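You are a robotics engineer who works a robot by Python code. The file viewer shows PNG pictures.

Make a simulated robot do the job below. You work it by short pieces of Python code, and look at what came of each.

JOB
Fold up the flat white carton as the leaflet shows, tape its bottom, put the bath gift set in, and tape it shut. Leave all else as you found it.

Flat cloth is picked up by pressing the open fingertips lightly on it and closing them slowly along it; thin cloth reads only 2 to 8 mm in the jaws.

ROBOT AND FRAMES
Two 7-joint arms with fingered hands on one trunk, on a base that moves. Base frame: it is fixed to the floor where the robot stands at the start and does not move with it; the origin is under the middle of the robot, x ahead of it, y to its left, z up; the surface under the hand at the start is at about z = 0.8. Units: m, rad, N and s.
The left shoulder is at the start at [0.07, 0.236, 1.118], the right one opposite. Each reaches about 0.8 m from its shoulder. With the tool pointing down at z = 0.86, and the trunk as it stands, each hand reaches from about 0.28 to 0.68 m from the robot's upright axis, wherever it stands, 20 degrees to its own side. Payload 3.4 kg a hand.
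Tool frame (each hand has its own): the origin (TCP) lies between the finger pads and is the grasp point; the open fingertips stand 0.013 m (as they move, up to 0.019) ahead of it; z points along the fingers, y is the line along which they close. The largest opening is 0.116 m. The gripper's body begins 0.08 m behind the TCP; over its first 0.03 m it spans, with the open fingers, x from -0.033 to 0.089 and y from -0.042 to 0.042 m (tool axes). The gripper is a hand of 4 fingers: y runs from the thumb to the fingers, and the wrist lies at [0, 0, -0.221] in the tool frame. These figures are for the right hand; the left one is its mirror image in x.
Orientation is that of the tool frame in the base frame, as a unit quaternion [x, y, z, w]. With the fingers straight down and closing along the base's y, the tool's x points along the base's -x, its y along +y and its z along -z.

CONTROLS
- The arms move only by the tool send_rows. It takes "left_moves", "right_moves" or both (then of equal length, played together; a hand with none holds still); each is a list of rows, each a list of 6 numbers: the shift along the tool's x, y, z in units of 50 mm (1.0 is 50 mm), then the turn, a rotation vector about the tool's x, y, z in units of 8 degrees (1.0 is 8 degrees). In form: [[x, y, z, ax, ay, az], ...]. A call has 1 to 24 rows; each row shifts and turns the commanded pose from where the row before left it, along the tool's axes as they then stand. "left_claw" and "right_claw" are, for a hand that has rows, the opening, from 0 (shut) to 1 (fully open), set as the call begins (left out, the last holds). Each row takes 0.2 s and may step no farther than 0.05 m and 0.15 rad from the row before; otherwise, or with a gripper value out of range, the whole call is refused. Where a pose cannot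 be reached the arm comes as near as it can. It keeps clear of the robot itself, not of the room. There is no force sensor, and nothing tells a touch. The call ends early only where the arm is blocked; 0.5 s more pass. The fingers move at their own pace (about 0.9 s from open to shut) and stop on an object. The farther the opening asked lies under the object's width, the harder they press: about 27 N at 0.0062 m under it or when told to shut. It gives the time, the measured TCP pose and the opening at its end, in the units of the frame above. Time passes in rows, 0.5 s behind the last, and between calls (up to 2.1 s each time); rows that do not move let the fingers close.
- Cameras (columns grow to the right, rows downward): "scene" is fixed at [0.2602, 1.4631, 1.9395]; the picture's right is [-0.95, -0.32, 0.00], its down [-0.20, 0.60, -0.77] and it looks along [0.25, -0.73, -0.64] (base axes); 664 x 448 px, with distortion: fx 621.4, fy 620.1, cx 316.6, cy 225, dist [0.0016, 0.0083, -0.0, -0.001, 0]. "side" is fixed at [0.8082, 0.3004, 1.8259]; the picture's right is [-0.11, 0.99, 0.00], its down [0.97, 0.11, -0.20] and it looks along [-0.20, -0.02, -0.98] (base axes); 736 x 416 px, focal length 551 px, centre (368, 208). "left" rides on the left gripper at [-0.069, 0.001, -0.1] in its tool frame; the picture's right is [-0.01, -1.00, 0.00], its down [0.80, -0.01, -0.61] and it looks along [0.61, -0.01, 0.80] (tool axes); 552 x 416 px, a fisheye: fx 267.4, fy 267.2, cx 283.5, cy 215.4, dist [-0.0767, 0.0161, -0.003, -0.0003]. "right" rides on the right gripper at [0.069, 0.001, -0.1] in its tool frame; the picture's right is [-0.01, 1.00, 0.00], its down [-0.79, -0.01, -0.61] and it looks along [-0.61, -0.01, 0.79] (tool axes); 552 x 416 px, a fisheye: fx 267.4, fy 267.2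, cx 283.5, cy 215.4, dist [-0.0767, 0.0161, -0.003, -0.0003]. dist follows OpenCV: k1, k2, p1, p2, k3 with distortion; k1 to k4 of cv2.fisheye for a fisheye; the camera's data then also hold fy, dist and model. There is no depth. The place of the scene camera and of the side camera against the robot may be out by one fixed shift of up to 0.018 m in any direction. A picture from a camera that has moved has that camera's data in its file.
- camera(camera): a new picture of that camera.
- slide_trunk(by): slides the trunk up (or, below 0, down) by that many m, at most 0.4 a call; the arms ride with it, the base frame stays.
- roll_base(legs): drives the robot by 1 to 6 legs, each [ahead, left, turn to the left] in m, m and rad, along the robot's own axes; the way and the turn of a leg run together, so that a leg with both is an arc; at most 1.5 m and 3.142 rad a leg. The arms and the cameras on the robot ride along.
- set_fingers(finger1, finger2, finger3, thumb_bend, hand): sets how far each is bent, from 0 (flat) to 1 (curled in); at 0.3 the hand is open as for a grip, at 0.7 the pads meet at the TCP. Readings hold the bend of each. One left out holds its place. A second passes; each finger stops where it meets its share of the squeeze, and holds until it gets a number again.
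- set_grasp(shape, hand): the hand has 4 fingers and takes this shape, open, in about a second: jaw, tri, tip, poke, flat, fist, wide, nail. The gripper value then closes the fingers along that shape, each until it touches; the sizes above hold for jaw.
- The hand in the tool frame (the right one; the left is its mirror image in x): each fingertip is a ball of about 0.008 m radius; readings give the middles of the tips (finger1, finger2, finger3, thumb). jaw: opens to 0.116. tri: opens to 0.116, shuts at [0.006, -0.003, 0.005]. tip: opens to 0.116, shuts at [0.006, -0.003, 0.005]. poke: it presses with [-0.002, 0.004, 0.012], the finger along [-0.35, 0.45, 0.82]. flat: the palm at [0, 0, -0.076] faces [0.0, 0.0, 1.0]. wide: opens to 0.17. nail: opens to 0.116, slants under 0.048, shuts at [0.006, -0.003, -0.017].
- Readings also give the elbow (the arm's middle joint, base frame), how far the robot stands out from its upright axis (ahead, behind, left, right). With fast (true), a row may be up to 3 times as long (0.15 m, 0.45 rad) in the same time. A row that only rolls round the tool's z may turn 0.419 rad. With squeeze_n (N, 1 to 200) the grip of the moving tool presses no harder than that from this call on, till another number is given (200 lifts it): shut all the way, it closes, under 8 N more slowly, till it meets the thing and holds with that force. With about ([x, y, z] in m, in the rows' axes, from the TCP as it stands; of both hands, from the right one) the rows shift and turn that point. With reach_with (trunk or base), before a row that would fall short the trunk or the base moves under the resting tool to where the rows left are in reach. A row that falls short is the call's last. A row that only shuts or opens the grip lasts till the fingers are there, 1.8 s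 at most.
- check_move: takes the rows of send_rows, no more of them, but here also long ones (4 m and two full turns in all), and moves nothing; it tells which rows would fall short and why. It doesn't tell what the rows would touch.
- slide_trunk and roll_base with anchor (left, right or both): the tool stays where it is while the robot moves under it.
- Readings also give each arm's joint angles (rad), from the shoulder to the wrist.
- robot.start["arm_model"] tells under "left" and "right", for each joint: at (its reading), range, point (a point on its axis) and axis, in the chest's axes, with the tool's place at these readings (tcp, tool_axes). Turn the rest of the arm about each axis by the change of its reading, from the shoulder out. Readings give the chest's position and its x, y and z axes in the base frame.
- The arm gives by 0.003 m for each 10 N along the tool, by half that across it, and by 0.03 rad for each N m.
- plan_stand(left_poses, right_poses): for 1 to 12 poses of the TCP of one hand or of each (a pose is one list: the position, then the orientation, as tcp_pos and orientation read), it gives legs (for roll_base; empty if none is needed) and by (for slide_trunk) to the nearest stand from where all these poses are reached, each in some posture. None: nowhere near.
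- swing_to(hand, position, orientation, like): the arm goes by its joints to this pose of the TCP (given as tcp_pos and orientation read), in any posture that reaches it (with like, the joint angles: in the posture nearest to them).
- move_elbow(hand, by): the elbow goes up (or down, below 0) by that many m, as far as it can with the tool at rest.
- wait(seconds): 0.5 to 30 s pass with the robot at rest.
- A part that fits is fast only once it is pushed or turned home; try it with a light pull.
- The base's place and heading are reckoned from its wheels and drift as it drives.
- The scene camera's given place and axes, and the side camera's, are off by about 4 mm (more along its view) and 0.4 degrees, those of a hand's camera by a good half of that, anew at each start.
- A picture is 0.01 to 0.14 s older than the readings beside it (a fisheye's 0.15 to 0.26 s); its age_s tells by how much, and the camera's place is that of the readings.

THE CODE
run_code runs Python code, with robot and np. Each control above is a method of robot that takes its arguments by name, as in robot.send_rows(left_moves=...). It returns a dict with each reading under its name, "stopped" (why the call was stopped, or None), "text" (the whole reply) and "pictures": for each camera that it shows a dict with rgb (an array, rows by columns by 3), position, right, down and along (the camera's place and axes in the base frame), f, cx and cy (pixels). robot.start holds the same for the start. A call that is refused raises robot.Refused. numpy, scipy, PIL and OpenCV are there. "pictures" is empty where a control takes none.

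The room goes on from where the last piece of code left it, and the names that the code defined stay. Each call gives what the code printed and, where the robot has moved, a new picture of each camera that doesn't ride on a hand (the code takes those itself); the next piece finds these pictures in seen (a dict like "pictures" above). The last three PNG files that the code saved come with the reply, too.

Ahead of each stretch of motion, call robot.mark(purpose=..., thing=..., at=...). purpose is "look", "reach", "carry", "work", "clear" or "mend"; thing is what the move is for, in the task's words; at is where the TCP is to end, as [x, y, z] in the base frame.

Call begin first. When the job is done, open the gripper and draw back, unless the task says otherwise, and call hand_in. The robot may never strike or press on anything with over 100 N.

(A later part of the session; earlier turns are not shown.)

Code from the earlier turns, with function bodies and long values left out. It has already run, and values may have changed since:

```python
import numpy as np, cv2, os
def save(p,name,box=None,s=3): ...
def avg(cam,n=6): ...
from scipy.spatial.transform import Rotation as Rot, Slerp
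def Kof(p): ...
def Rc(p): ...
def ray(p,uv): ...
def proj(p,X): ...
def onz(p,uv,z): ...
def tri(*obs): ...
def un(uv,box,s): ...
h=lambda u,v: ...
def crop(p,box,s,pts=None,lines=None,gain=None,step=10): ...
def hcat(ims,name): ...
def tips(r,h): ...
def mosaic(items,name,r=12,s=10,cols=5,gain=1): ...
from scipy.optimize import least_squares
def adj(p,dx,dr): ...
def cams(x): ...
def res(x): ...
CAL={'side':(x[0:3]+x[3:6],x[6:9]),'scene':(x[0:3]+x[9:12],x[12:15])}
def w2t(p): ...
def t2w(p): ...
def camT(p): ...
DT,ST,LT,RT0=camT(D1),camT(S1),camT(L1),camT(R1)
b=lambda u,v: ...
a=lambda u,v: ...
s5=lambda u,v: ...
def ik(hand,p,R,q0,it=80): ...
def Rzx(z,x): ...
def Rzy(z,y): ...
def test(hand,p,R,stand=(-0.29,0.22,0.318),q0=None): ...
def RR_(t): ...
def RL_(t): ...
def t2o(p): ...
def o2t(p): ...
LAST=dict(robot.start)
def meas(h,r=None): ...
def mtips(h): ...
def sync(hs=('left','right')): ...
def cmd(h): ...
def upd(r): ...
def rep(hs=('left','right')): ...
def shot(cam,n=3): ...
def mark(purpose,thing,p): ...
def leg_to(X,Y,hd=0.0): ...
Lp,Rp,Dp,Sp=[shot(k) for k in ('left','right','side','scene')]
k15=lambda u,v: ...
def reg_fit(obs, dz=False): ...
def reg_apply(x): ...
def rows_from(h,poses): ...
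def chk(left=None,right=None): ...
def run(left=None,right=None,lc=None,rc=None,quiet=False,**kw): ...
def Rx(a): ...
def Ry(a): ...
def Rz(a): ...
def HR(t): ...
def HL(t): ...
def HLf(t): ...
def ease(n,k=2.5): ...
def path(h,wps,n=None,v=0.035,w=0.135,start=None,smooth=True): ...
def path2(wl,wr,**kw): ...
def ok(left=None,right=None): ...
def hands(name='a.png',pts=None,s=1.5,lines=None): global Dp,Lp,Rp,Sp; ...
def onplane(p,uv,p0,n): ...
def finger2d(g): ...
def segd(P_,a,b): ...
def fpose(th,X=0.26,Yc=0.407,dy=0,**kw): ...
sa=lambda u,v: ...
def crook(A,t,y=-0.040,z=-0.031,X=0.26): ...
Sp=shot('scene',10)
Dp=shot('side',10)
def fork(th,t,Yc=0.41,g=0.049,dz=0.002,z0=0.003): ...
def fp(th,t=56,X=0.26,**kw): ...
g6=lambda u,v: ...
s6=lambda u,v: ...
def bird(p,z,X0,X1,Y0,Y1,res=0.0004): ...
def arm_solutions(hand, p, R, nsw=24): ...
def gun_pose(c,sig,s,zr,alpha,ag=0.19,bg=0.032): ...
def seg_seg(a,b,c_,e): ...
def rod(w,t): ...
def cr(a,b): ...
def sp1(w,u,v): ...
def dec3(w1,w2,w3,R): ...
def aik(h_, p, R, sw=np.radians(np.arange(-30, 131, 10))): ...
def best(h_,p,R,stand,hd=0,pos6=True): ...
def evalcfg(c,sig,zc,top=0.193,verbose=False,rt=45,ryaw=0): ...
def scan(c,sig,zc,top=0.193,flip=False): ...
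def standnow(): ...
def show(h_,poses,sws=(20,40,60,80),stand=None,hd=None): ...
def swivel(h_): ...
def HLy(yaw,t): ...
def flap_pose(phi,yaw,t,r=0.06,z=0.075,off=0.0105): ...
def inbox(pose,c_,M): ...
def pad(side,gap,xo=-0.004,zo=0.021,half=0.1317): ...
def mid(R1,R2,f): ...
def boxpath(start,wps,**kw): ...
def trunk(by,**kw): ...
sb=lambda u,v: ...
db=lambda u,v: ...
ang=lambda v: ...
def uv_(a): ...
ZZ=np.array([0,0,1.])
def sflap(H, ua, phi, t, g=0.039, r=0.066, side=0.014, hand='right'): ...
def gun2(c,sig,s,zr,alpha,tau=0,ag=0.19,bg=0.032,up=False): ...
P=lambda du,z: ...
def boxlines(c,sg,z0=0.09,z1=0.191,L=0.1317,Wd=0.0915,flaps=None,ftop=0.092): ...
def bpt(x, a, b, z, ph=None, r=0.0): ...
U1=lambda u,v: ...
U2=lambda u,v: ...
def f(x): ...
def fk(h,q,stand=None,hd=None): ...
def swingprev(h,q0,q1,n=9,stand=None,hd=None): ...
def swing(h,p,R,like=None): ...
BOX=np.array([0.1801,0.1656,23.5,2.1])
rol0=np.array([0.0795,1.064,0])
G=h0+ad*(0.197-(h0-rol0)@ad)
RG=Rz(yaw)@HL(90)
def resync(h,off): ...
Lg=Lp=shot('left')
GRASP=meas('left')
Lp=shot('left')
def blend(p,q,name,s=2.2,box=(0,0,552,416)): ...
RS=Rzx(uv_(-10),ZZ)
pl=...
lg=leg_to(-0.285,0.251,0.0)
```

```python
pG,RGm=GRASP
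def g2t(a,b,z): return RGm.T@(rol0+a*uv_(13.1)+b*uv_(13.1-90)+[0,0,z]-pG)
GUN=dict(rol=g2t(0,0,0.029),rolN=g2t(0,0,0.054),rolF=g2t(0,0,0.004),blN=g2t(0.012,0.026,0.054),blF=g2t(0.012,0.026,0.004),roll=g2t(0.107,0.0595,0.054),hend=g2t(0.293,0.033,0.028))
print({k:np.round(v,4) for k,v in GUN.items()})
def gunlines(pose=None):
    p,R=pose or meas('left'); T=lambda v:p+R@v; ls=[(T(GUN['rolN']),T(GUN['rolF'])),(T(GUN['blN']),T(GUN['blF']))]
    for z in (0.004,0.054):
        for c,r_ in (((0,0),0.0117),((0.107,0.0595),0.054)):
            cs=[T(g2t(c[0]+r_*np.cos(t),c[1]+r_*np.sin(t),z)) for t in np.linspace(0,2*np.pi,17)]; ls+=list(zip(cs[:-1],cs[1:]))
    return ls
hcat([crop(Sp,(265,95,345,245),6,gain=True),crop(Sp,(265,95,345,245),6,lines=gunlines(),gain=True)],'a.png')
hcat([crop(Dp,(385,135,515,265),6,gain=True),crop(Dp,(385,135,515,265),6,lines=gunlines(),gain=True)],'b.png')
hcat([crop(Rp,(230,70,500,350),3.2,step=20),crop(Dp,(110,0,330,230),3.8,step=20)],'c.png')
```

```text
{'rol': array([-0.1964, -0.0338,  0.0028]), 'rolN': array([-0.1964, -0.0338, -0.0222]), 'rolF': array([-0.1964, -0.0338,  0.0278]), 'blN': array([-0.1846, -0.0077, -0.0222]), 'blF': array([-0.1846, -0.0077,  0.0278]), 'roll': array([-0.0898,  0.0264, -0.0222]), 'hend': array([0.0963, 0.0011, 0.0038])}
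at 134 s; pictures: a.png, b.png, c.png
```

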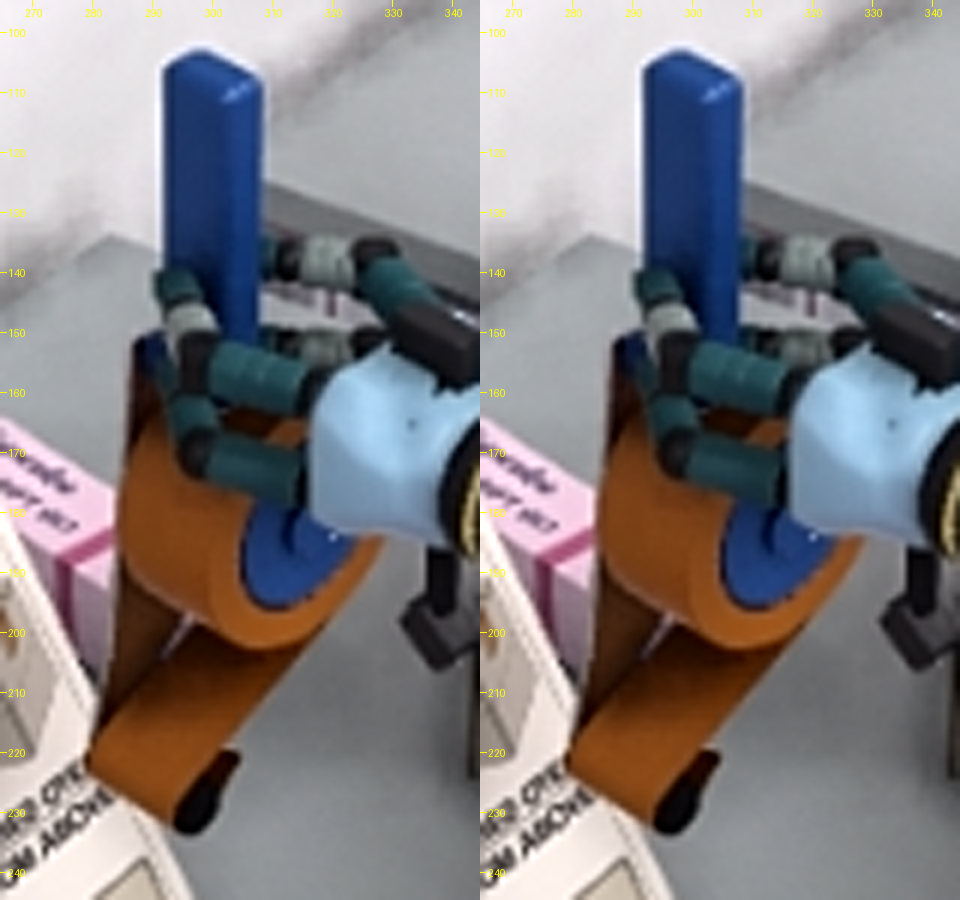

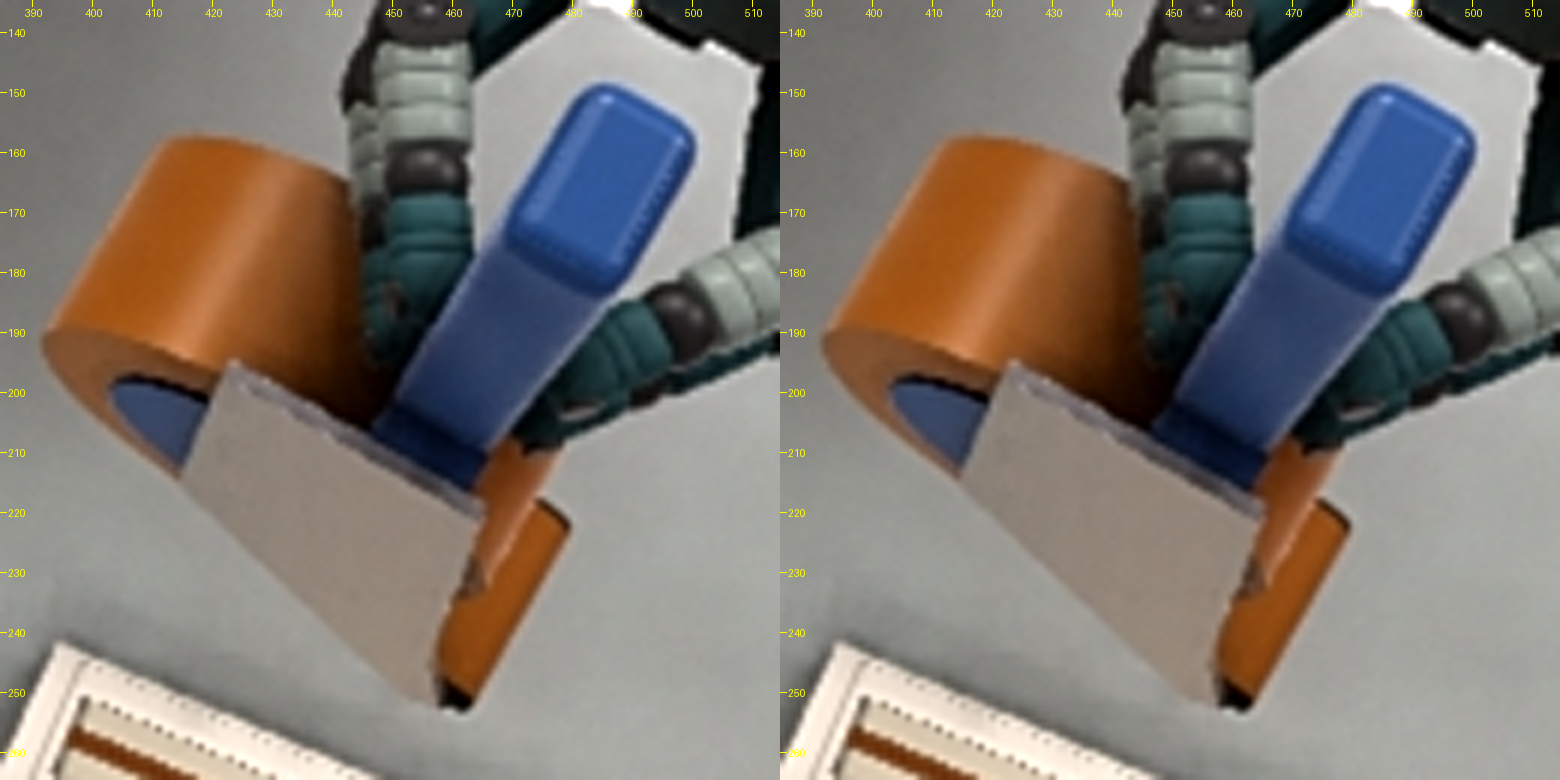

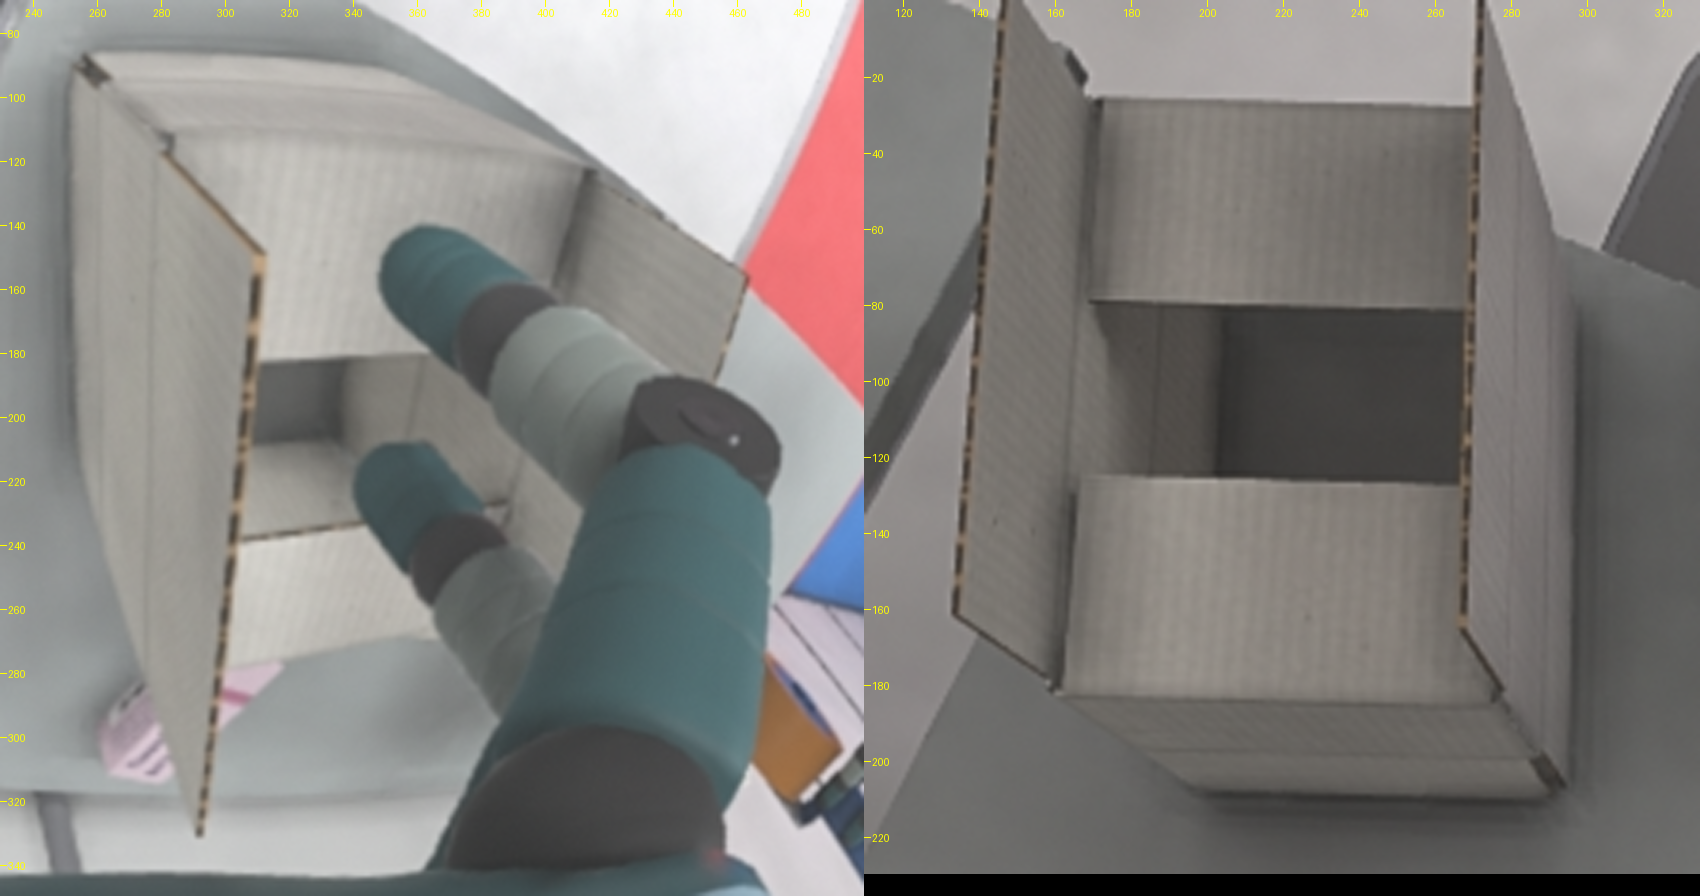

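```python
ls=gunlines(); print(ls[0],proj(Sp,np.array(ls[0])),proj(Dp,np.array(ls[0])), meas('left'))
```

```text
(array([0.218 , 0.5937, 0.2128]), array([0.2674, 0.5856, 0.2128])) [[478.4263  27.8967]
 [480.9138  15.636 ]] [[-261.4552  -45.8781]
 [-289.7383  -69.0961]] (array([0.2345, 0.557 , 0.4093]), array([[-0.0001, -0.1604,  0.987 ],
       [ 0.0014, -0.987 , -0.1604],
       [ 1.    ,  0.0014,  0.0003]]))
at 134 s; pictures: none, as the robot has not moved
```

```python
raw=adj(avg('side',1),*CAL['side']); RT=Rc(raw)@Rc(DT).T; print(RT,Rot.from_matrix(RT).as_euler('xyz',degrees=True))
raw2=adj(avg('scene',1),*CAL['scene']); print(Rot.from_matrix(Rc(raw2)@Rc(ST).T).as_euler('xyz',degrees=True))
Dp,Sp=shot('side'),shot('scene'); DB=Dp; print(Dp['position'],DT['position'],Sp['position'],ST['position'])
import types
used=set()
for k_,v_ in list(globals().items()):
    if isinstance(v_,types.FunctionType) and v_.__module__==camT.__module__:
        used|={n for n in v_.__code__.co_names if n in globals() and not callable(globals()[n]) and not isinstance(globals()[n],types.ModuleType)}
print(sorted(used))
hcat([crop(Sp,(265,95,345,245),6,lines=gunlines(),gain=True),crop(Dp,(385,135,515,265),6,lines=gunlines(),gain=True)],'a.png')
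obs=[(Rp,U1(260,252),-1,-1,1),(Rp,U1(199,835),1,-1,1),(Rp,U1(748,277),-1,1,1),(Rp,U1(165,150),-1,-1,0),(Rp,U1(597,175),-1,1,0),
     (Dp,U2(956,615),1,-1,1),(Dp,U2(1056,683),1,-1,0),(Dp,U2(1463,627),1,1,1),(Dp,U2(1502,690),1,1,0)]
def fitbox(obs,x0,zh=0.192):
    def f_(x):
        o=[]
        for p,uv,a,b,t in obs:
            X=bpt(x,a*0.128,b*0.09,zh,x[4] if b>0 else x[5],0.09*t)
            if p is Dp: X=X+[x[6],x[7],0]
            o.append(proj(p,X)[0]-uv)
        return np.r_[np.concatenate(o),x[6:]*100]
    s=least_squares(f_,x0); print(s.x,np.round(s.fun,1)); return s.x
x=fitbox(obs,[0.18,0.166,23.5,2,0,0,0,0])
```

```text
[[ 0.9608  0.2773 -0.    ]
 [-0.2773  0.9608 -0.    ]
 [ 0.      0.      1.    ]] [  0.   -0.  -16.1]
[  0.    0.  -16.1]
[0.4064 0.5061 1.0152] [0.4065 0.506  1.0152] [-0.4443  1.4706  1.1302] [-0.4443  1.4705  1.1302]
['AM', 'CAL', 'CMD', 'D0', 'Dp', 'GEO', 'GUN', 'HRt', 'L0', 'LAST', 'LL', 'Lp', 'OB', 'ORG', 'R0', 'REG', 'RGm', 'RT', 'Rp', 'S0', 'Sp', 'T', 'TIP', 'WW', 'ZZ', 'c_', 'far_', 'hx', 'hy', 'names', 'obs', 'pG', 'robot', 'rol0', 'tp', 'u83', 'x']
[ 0.1814  0.1635 23.027   1.9417 -0.9043 -1.7187 -0.001   0.0007] [-0.2  0.1  0.1  0.5 -0.3 -1.3  1.2 -0.3 -1.6  1.   0.3  0.8 -0.  -0.8  0.2  0.2 -0.6 -0.2 -0.1  0.1]
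at 134 s; pictures: a.png
```

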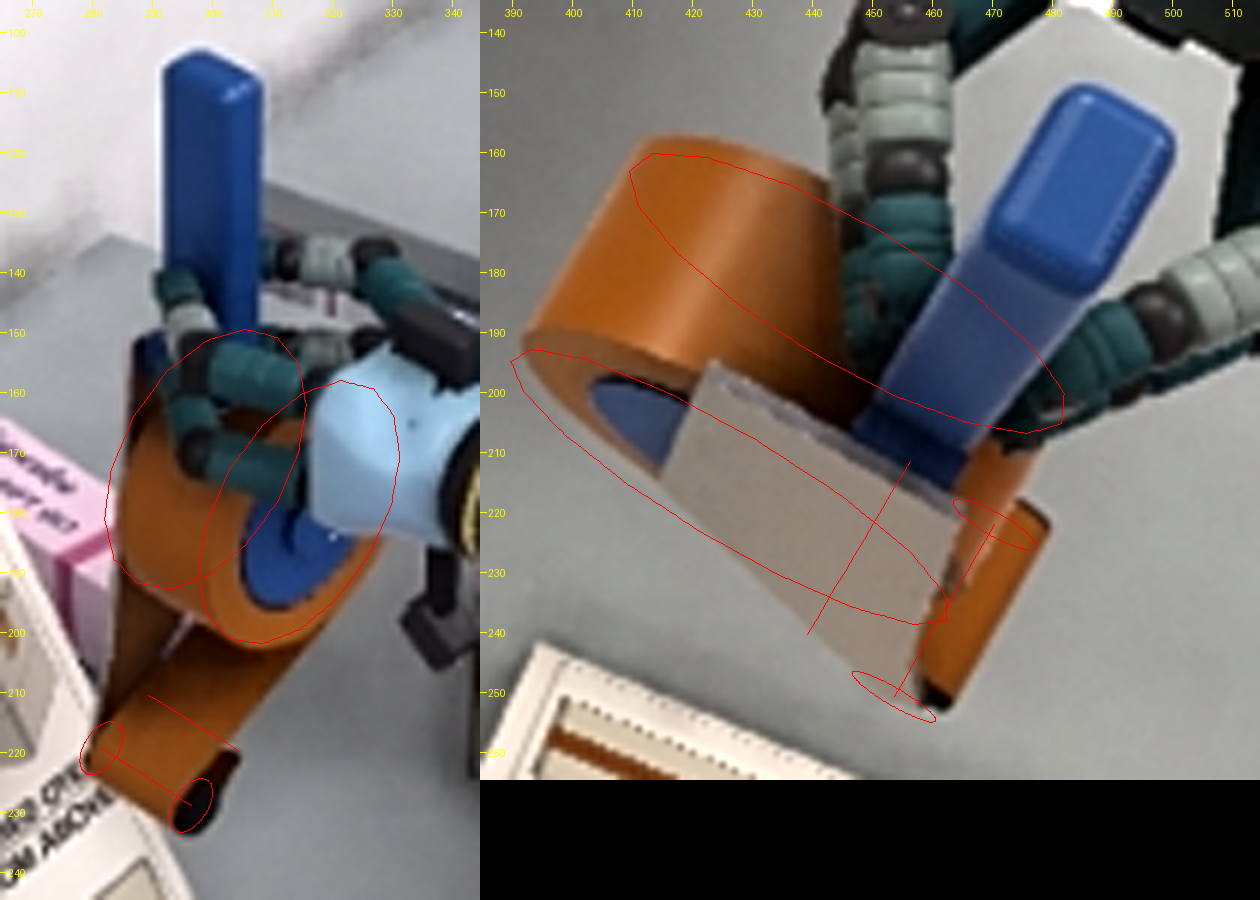

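```python
BOX=np.array([0.1814,0.1635,23.0,1.9])
def B(s,y,z): return np.array([BOX[0],BOX[1],z])+s*uv_(BOX[2])+y*uv_(BOX[2]+90)
def inB(p):
    p=np.array(p)-[BOX[0],BOX[1],0]; return p@Rz(BOX[2])
def RH(t): return Rz(BOX[2])@HR(90-t)@Rz(180)     # right hand, tilted t from upright, camera on the far side
Rn=cmd('right')[1]; pn=cmd('right')[0]; pa=B(0.06,-0.055,0.325)
for sg in (1,-1): print(sg,(Rn@Rz(sg*90))[:,0])
sg=1 if (Rn@Rz(90))[1,0]<0 else -1
wp=[(pn+(pa-pn)*f_+[0,0,0.012*np.sin(np.pi*f_)],mid(Rn,RH(20)@Rz(180),f_)@Rz(sg*180*f_)) for f_ in (0.25,0.5,0.75,1)]
pr=path('right',wp,w=0.145)
show('right',wp+[(B(0.06,0,0.27),RH(0)),(B(0.07,0,0.205),RH(0)),(B(0.07,0,0.205),RH(38))],(60,80))
print(len(pr),ok(None,pr))
```

```text
1 [-0.4151  0.8728  0.2568]
-1 [ 0.4151 -0.8728 -0.2568]
[0.146 0.028 0.352] 80:(1.8|1.9 -1.8 -1.9) 80:(1.8|-1.2 1.8 1.2)
[0.183 0.064 0.35 ] 60:(1.6|1.7 -2.0 -2.7) 60:(1.6|-1.5 2.0 0.5) 80:(1.6|1.9 -1.8 -2.7) 80:(1.6|-1.2 1.8 0.4)
[0.221 0.1   0.34 ] 60:(1.4|1.6 -1.9 2.8) 60:(1.4|-1.5 1.9 -0.4) 80:(1.4|1.9 -1.7 2.7) 80:(1.4|-1.3 1.7 -0.4)
[0.258 0.136 0.325] 60:(1.2|1.6 -1.9 1.9) 60:(1.2|-1.6 1.9 -1.2) 80:(1.2|1.8 -1.7 1.9) 80:(1.2|-1.3 1.7 -1.2)
[0.237 0.187 0.27 ] 60:(1.4|1.2 -1.9 2.1) 60:(1.4|-2.0 1.9 -1.0) 80:(1.4|1.5 -1.7 2.2) 80:(1.4|-1.7 1.7 -1.0)
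[0.246 0.191 0.205] 60:(1.3|1.1 -1.8 2.1) 60:(1.3|-2.0 1.8 -1.1) 80:(1.3|1.4 -1.6 2.1) 80:(1.3|-1.7 1.6 -1.0)
[0.246 0.191 0.205] 60:(1.1|1.7 -1.6 1.8) 60:(1.1|-1.4 1.6 -1.4) 80:(1.1|2.0 -1.4 1.7) 80:(1.1|-1.1 1.4 -1.4)
24 True
at 134 s; pictures: scene, side
```

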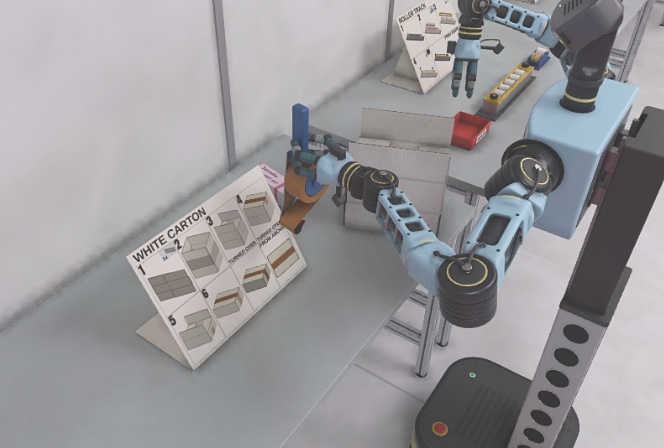

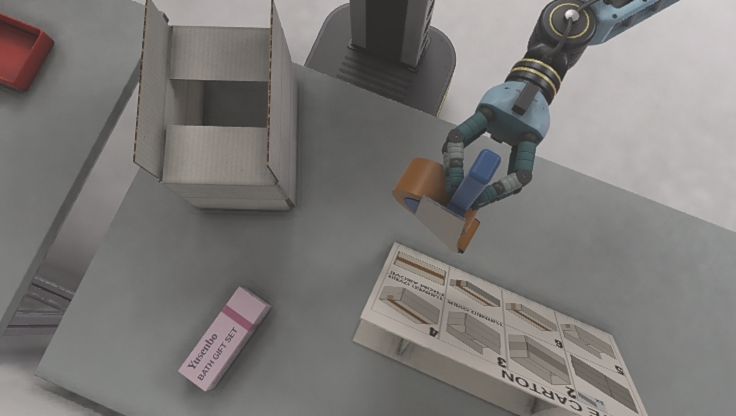

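```python
mark('reach','carton: long flaps',pa)
r=run(None,pr,rc=1.0)
r=upd(robot.set_grasp(shape='wide',hand='right')); rep(('right',))
print(np.round(LAST['right_fingertips'],4)); print(np.round(inB(mtips('right')),4))
hands('a.png',lines=boxlines(BOX,BOX[2],flaps=(-0.9,-1.7)))
```

```text
right tcp [0.258  0.1364 0.325 ] err mm [-0.2  0.1  0. ] rot deg [-0.1  0.2 -0.1] gap 0.1158 q [ 1.47  0.5  -1.13  1.22 -1.46  1.8  -1.2 ] elbow [ 0.04 -0.09  0.44]
t 139.9 stopped None base [-0.286  0.25 ] chest z 0.456
right tcp [0.2579 0.1365 0.325 ] err mm [-0.2  0.2  0. ] rot deg [-0.1  0.2 -0.1] gap 0.1681 q [ 1.47  0.5  -1.13  1.22 -1.46  1.8  -1.21] elbow [ 0.04 -0.09  0.44]
t 140.8 stopped None base [-0.286  0.25 ] chest z 0.456
[[ 0.0188  0.0926 -0.0132]
 [-0.0197  0.0944 -0.0133]
 [-0.0187 -0.0942 -0.0132]
 [ 0.0186 -0.0928 -0.0122]]
[[ 0.0785 -0.1463  0.3057]
 [ 0.04   -0.1479  0.3053]
 [ 0.0415  0.0293  0.3696]
 [ 0.0788  0.0283  0.3681]]
at 141 s; pictures: scene, side, a.png
```

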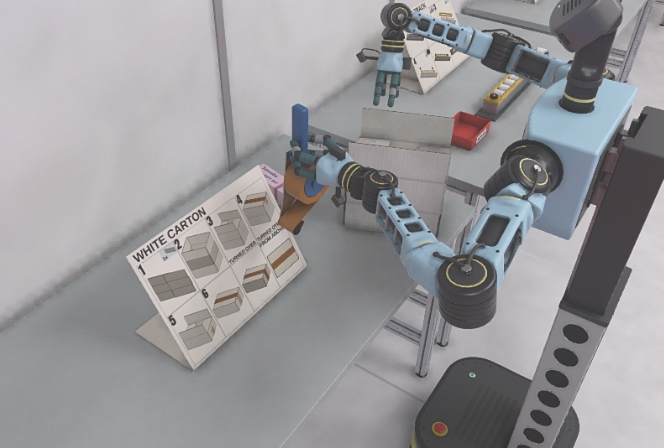

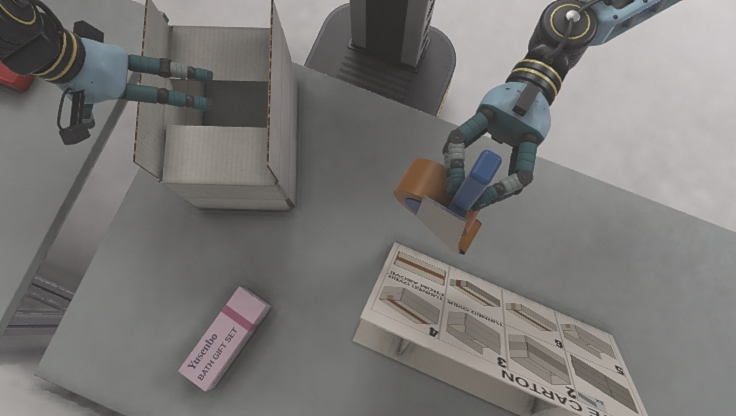

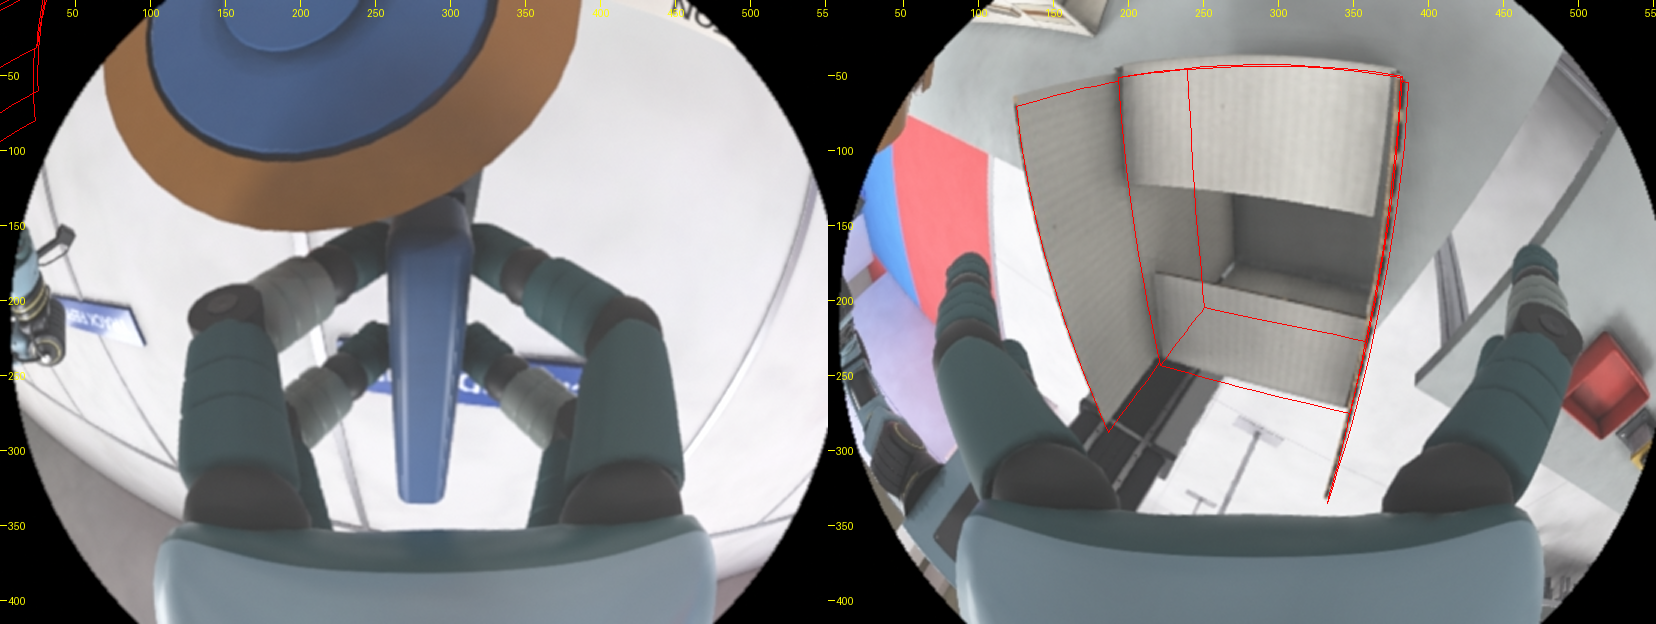

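```python
pm,Rm=meas('right')
def tl(uv,xp=0.019): return Rm.T@(onplane(Rp,k15(uv[0]-828,uv[1]),pm+xp*Rm[:,0],Rm[:,0])-pm)
for nm,uv in (('tipR',(1535,265)),('jointR',(1537,290)),('knuckR',(1545,335)),('baseR',(1445,490)),('tipL',(968,272)),('knuckL',(967,350)),('baseL',(1055,490))): print(nm,np.round(tl(uv),4))
crop(Rp,(40,140,520,360),3.2,step=20,pts=mtips('right')).save('a.png')
```

```text
tipR [ 0.019   0.0968 -0.0019]
jointR [ 0.019   0.0852 -0.0183]
knuckR [ 0.019   0.0729 -0.0395]
baseR [ 0.019   0.0282 -0.0749]
tipL [ 0.019  -0.0982 -0.0034]
knuckL [ 0.019  -0.0689 -0.0434]
baseL [ 0.019  -0.0302 -0.0748]
at 141 s; pictures: a.png
```

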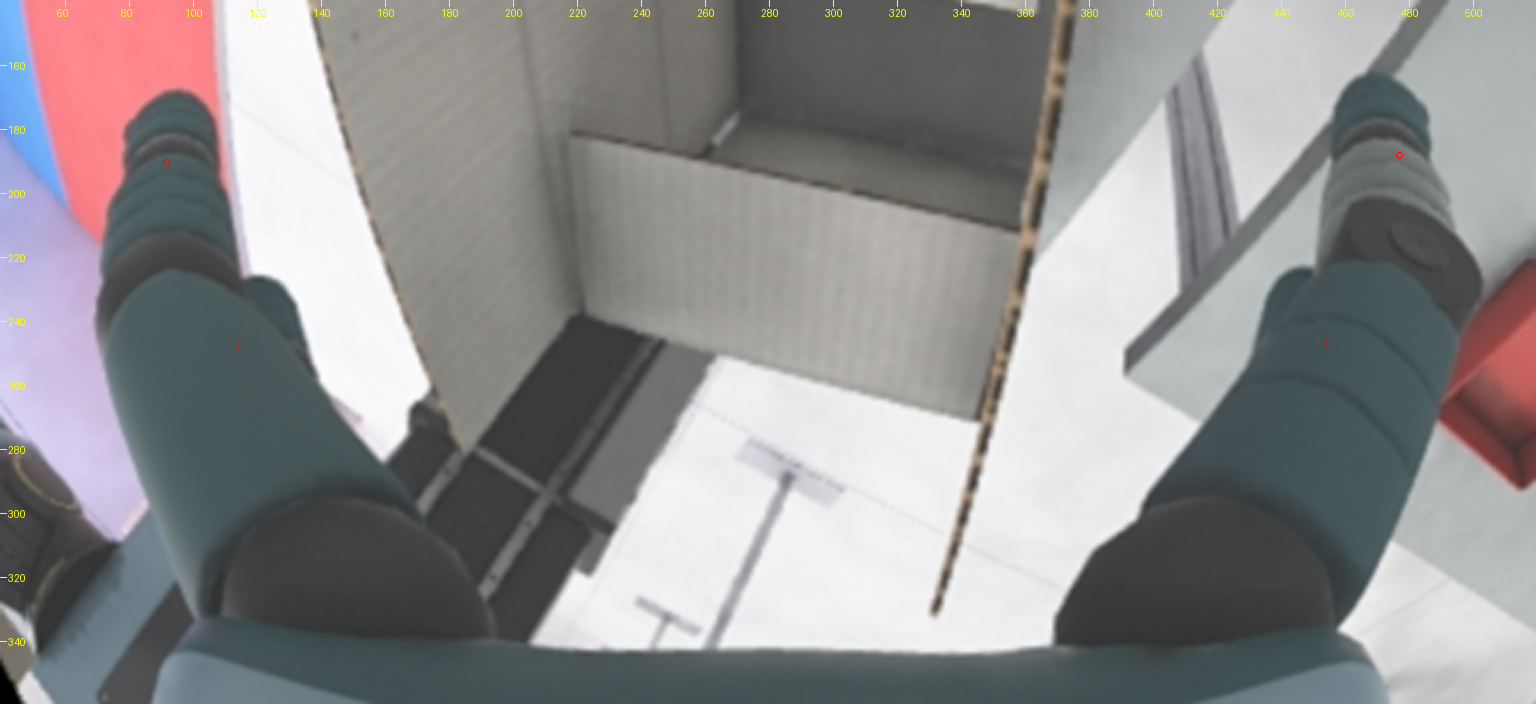

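```python
BOX[:2]+=0.002*uv_(BOX[2])[:2]
def byR(yR,zR,t,s=0.06,h=0.094,zt=-0.010):
    R=RH(t); return B(s,yR,zR)-R@np.array([0,h,zt]),R
def tips2(p,R,h=0.094,zt=-0.010): return np.round(inB([p+R@np.array([0,h,zt]),p+R@np.array([0,-h,zt])])[:,1:],3)
wp=[byR(-0.132,0.275,16),byR(-0.115,0.265,14),byR(-0.085,0.262,14.5),byR(-0.060,0.257,14.5),byR(-0.061,0.257,8),byR(-0.064,0.259,1)]
for w_ in wp: print(tips2(*w_).ravel())
pr=path('right',wp,v=0.016,w=0.07)
print(len(pr),ok(None,pr))
mark('work','carton: long flaps',wp[-1][0])
r=run(None,pr)
print(np.round(inB(mtips('right')),4))
hands('a.png',lines=boxlines(BOX,BOX[2]))
```

```text
[-0.132  0.275  0.049  0.327]
[-0.115  0.265  0.067  0.31 ]
[-0.085  0.262  0.097  0.309]
[-0.06   0.257  0.122  0.304]
[-0.061  0.257  0.125  0.283]
[-0.064  0.259  0.124  0.262]
14 True
right tcp [0.2261 0.2155 0.2515] err mm [-0.6  0.   0.9] rot deg [ 0.   0.1 -0. ] gap 0.1682 q [ 1.45  0.3  -1.34  1.4  -1.71  1.72 -0.9 ] elbow [ 0.05 -0.04  0.43]
t 144.0 stopped None base [-0.286  0.25 ] chest z 0.456
[[ 0.0782 -0.0639  0.263 ]
 [ 0.0406 -0.0648  0.264 ]
 [ 0.0403  0.1257  0.2671]
 [ 0.0781  0.123   0.2654]]
at 144 s; pictures: scene, side, a.png
```

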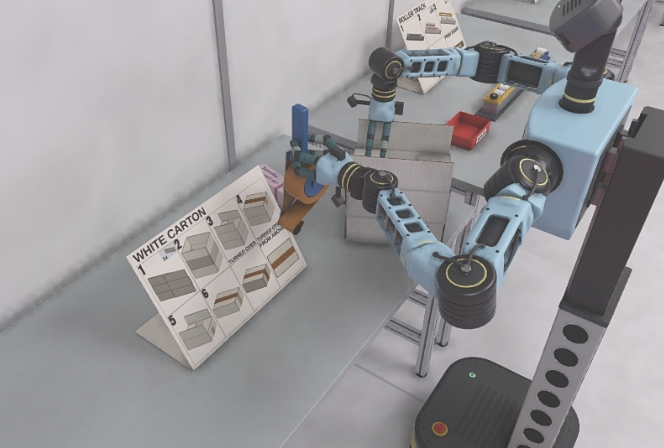

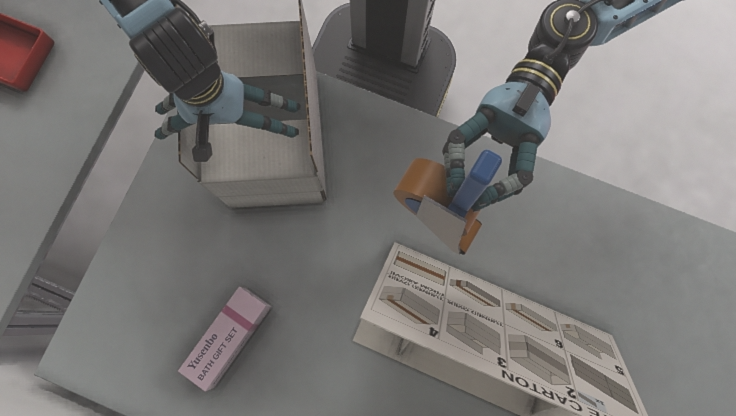

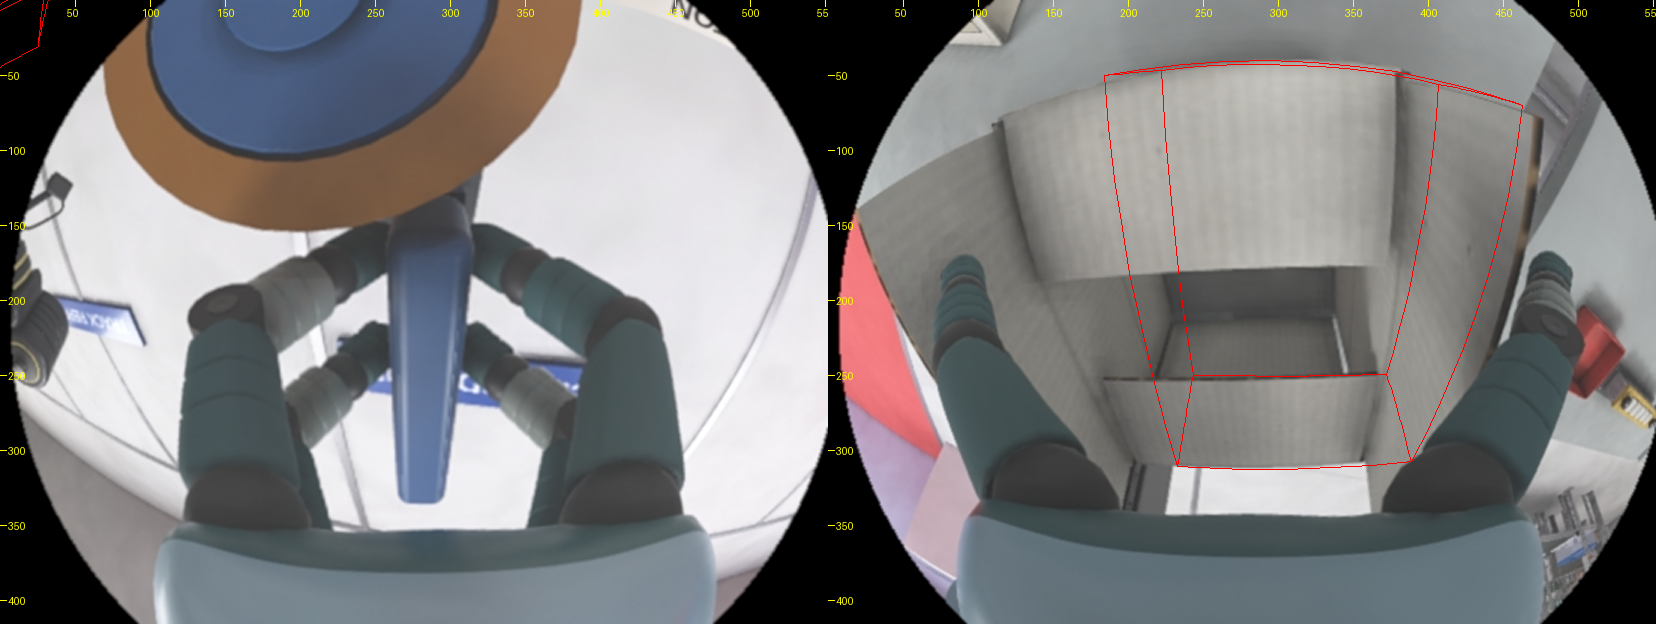

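```python
print({k:v for k,v in LAST.items() if 'right' in k and 'joint' not in k})
hcat([crop(Rp,(0,20,552,340),2.0,step=20),crop(Dp,(150,0,350,230),3.0,step=20)],'a.png')
crop(Sp,(310,90,490,260),5,step=20).save('b.png')
```

```text
{'right_tcp_pos': [0.5499, 0.0691, 1.0515], 'right_orientation': [0.998, 0.055, -0.001, -0.009], 'right_finger_gap': 0.1682, 'right_shape': 'wide', 'right_bend': [0.0, 0.0, 0.0, 0.06], 'right_fingertips': [[0.0187, 0.0941, -0.0132], [-0.0189, 0.095, -0.0142], [-0.0192, -0.0955, -0.0139], [0.0186, -0.0928, -0.0122]], 'right_elbow': [0.3117, -0.1258, 1.2264]}
at 144 s; pictures: a.png, b.png
```

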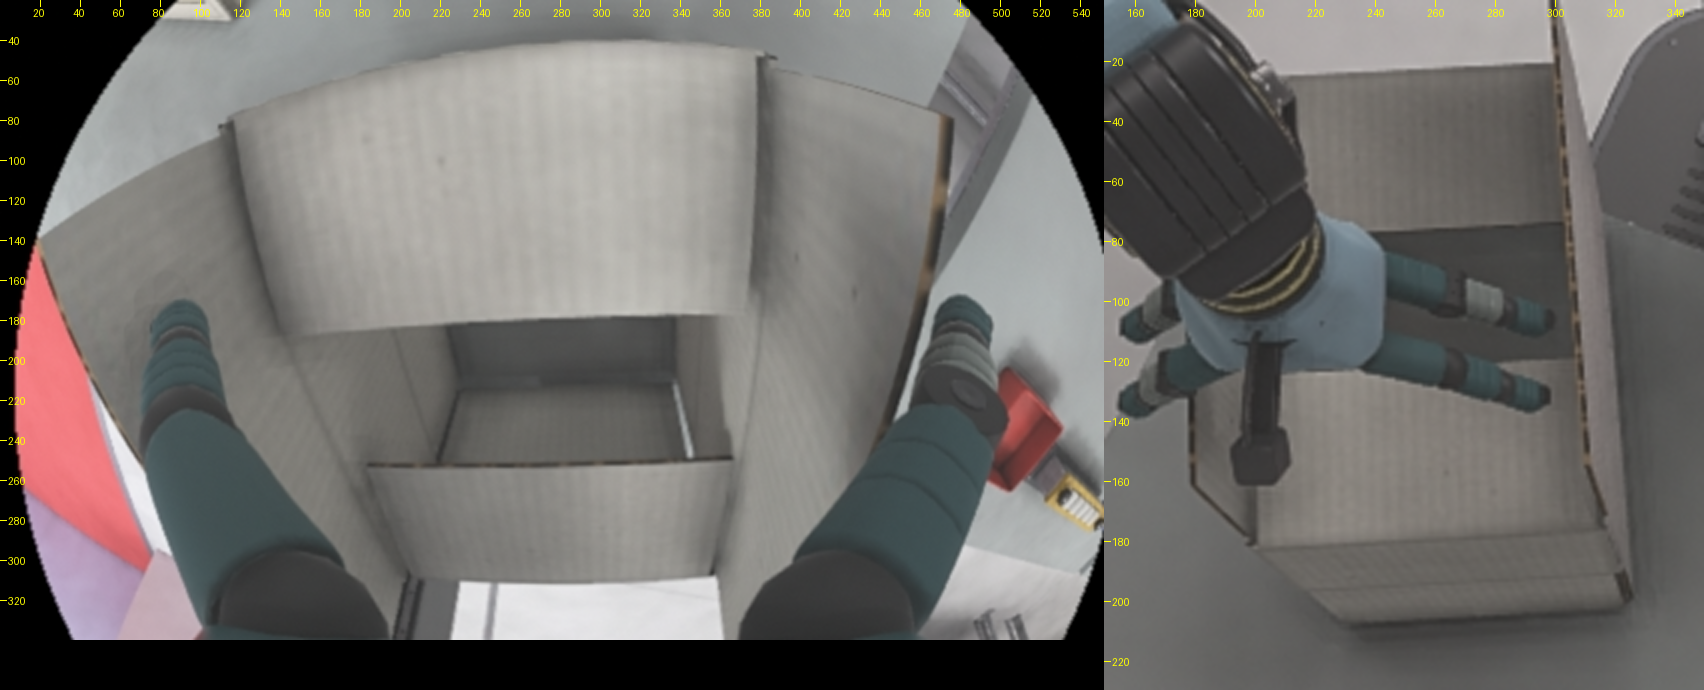

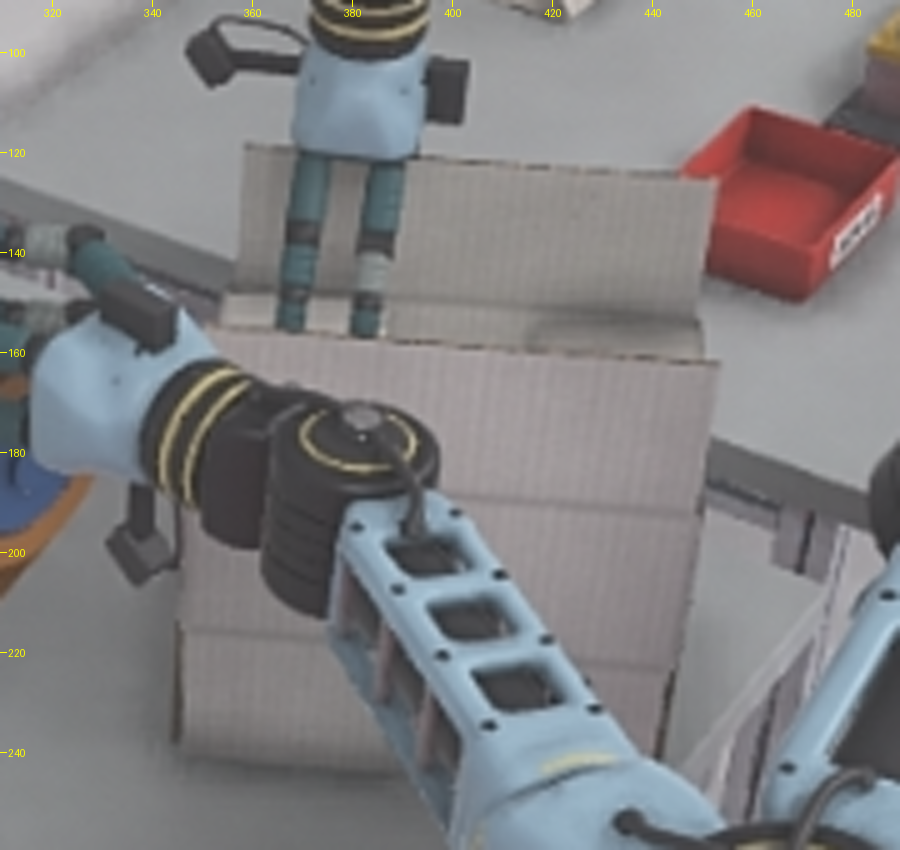

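```python
U1=lambda u,v:un((u,v),(0,20),2.0); U2=lambda u,v:un((u-1104,v),(150,0),3.0); U3=lambda u,v:un((u,v),(310,90),5)
obs=[(Rp,U1(946,117),1,-1,1),(Rp,U1(768,62),1,-1,0),(Rp,U1(223,130),1,1,0),(Rp,U1(718,574),-1,-1,0),(Rp,U1(408,579),-1,1,0),
     (Dp,U2(1192,482),1,-1,1),(Dp,U2(1252,542),1,-1,0),(Dp,U2(1588,465),1,1,1),(Dp,U2(1606,520),1,1,0),
     (Sp,U3(247,145),1,-1,1),(Sp,U3(717,179),-1,-1,1),(Sp,U3(719,361),-1,1,1)]
x=fitbox(obs,[0.16,0.21,20,2,0,0,0,0])
```

```text
[ 0.1611  0.209  28.2828  2.8846 -1.0844  0.2375 -0.0046 -0.0027] [ 0.5 -1.3 -0.5  2.9  0.1  0.1 -0.   2.  -0.1  0.9  0.8  1.8  0.  -1.9  0.2  0.6 -1.1 -0.6 -2.5 -0.1 -1.  -1.  -1.3 -0.2 -0.5 -0.3]
at 144 s; pictures: none, as the robot has not moved
```

```python
BOX=np.array([0.1611,0.209,28.0,2.9])
pn,Rn=cmd('right'); print(inB(pn))
ph=B(0.055,-0.001,0.290)
pr=path('right',[(pn+[0,0,0.03],mid(Rn,RH(0),0.2)),(ph,RH(0))],v=0.016,w=0.06)
print(len(pr),ok(None,pr))
mark('mend','carton: long flaps',ph)
r=run(None,pr)
print(np.round(inB(mtips('right')),4))
Rp,Dp,Sp=shot('right'),shot('side'),shot('scene')
hcat([crop(Rp,(0,20,552,340),2.0,step=20,pts=mtips('right')),crop(Dp,(150,0,350,230),3.0,step=20,pts=mtips('right'))],'a.png')
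```

```text
[ 0.061  -0.0251  0.2506]
7 True
right tcp [0.2112 0.2331 0.2901] err mm [ 1.  -0.9  0.1] rot deg [-0. -0.  0.] gap 0.1682 q [ 1.52  0.26 -1.32  1.42 -1.66  1.8  -0.91] elbow [ 0.06 -0.03  0.45]
t 145.9 stopped None base [-0.286  0.25 ] chest z 0.456
[[ 0.0743 -0.0963  0.3033]
 [ 0.0367 -0.0973  0.3043]
 [ 0.0362  0.0932  0.304 ]
 [ 0.074   0.0906  0.3023]]
at 146 s; pictures: scene, side, a.png
```

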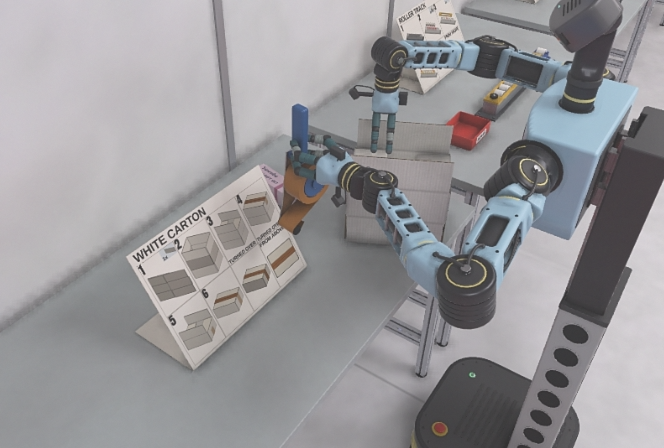

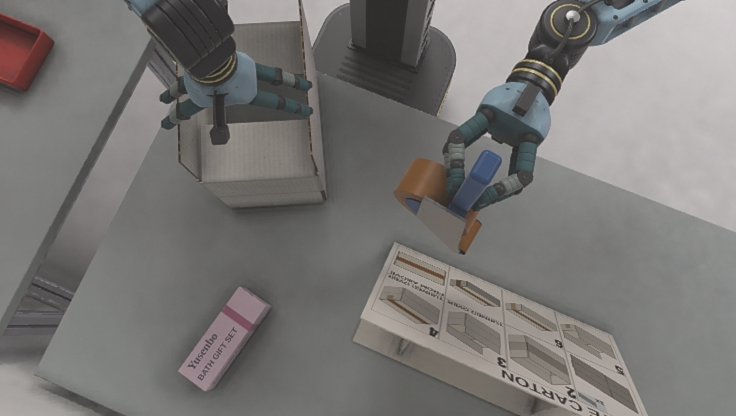

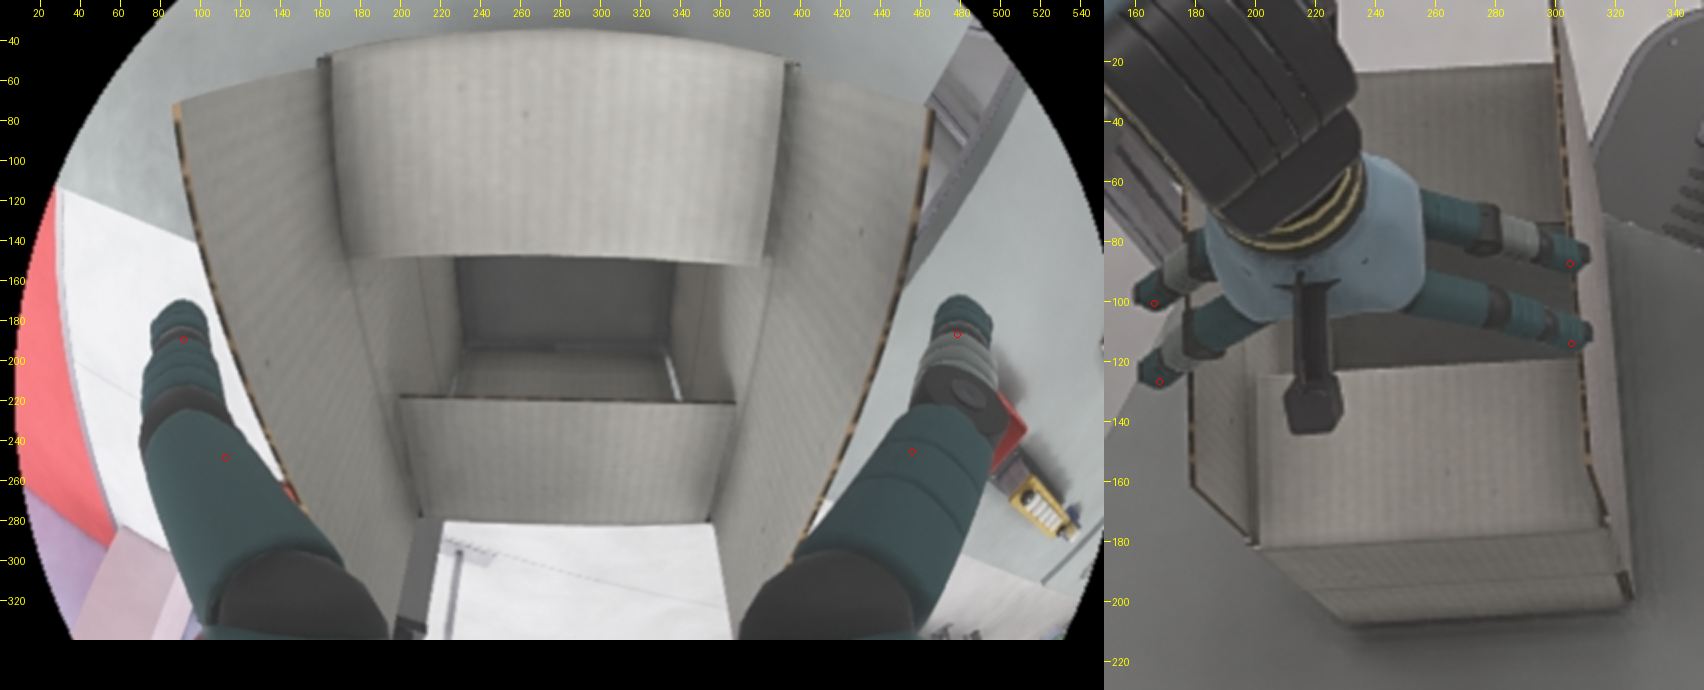

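```python
a_=np.asarray(Rp['rgb'],float); 
def edgeu(v,u0,u1):
    row=a_[v-2:v+3,u0:u1].mean(0); br=row[:,0]-row[:,2]; w=np.clip(br-np.median(br)-3,0,None); return u0+(w*np.arange(len(w))).sum()/max(w.sum(),1e-6)
crop(Rp,(75,60,165,290),5,step=10).save('l.png')
hcat([crop(Rp,(75,60,165,290),4,step=10),crop(Rp,(385,60,480,290),4,step=10)],'a.png')
for z in (0.281,0.284):
  print(z,[np.round(inB(onz(Rp,U1(*uv),z))[:2],4).tolist() for uv in ((177,112),(217,300),(266,425),(930,115),(906,270),(851,430))])
obs=[(Rp,U1(930,108),1,-1,1),(Rp,U1(176,104),1,1,1),(Rp,U1(792,68),1,-1,0),(Rp,U1(322,63),1,1,0),(Rp,U1(712,520),-1,-1,0),(Rp,U1(419,516),-1,1,0),
     (Dp,U2(1191,484),1,-1,1),(Dp,U2(1252,542),1,-1,0),(Dp,U2(1588,465),1,1,1),(Dp,U2(1606,520),1,1,0)]
x=fitbox(obs,[0.16,0.21,28,2,0,0,0,0])
```

```text
0.281 [[0.1287, 0.0934], [0.0734, 0.0935], [0.0287, 0.0924], [0.1232, -0.0896], [0.08, -0.0911], [0.0249, -0.0901]]
0.284 [[0.1285, 0.0907], [0.0748, 0.0909], [0.0313, 0.0897], [0.1233, -0.0872], [0.0812, -0.0886], [0.0277, -0.0876]]
[ 0.1614  0.21   28.3407  2.3153 -0.8848 -0.2861 -0.0047 -0.0035] [ 0.5 -0.8 -0.6 -1.4  0.   1.3 -0.4  1.   0.2  1.8 -0.1  1.7  0.7  2.   0.2 -1.1  0.1  0.1 -1.  -1.1 -0.5 -0.4]
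at 146 s; pictures: l.png, a.png
```

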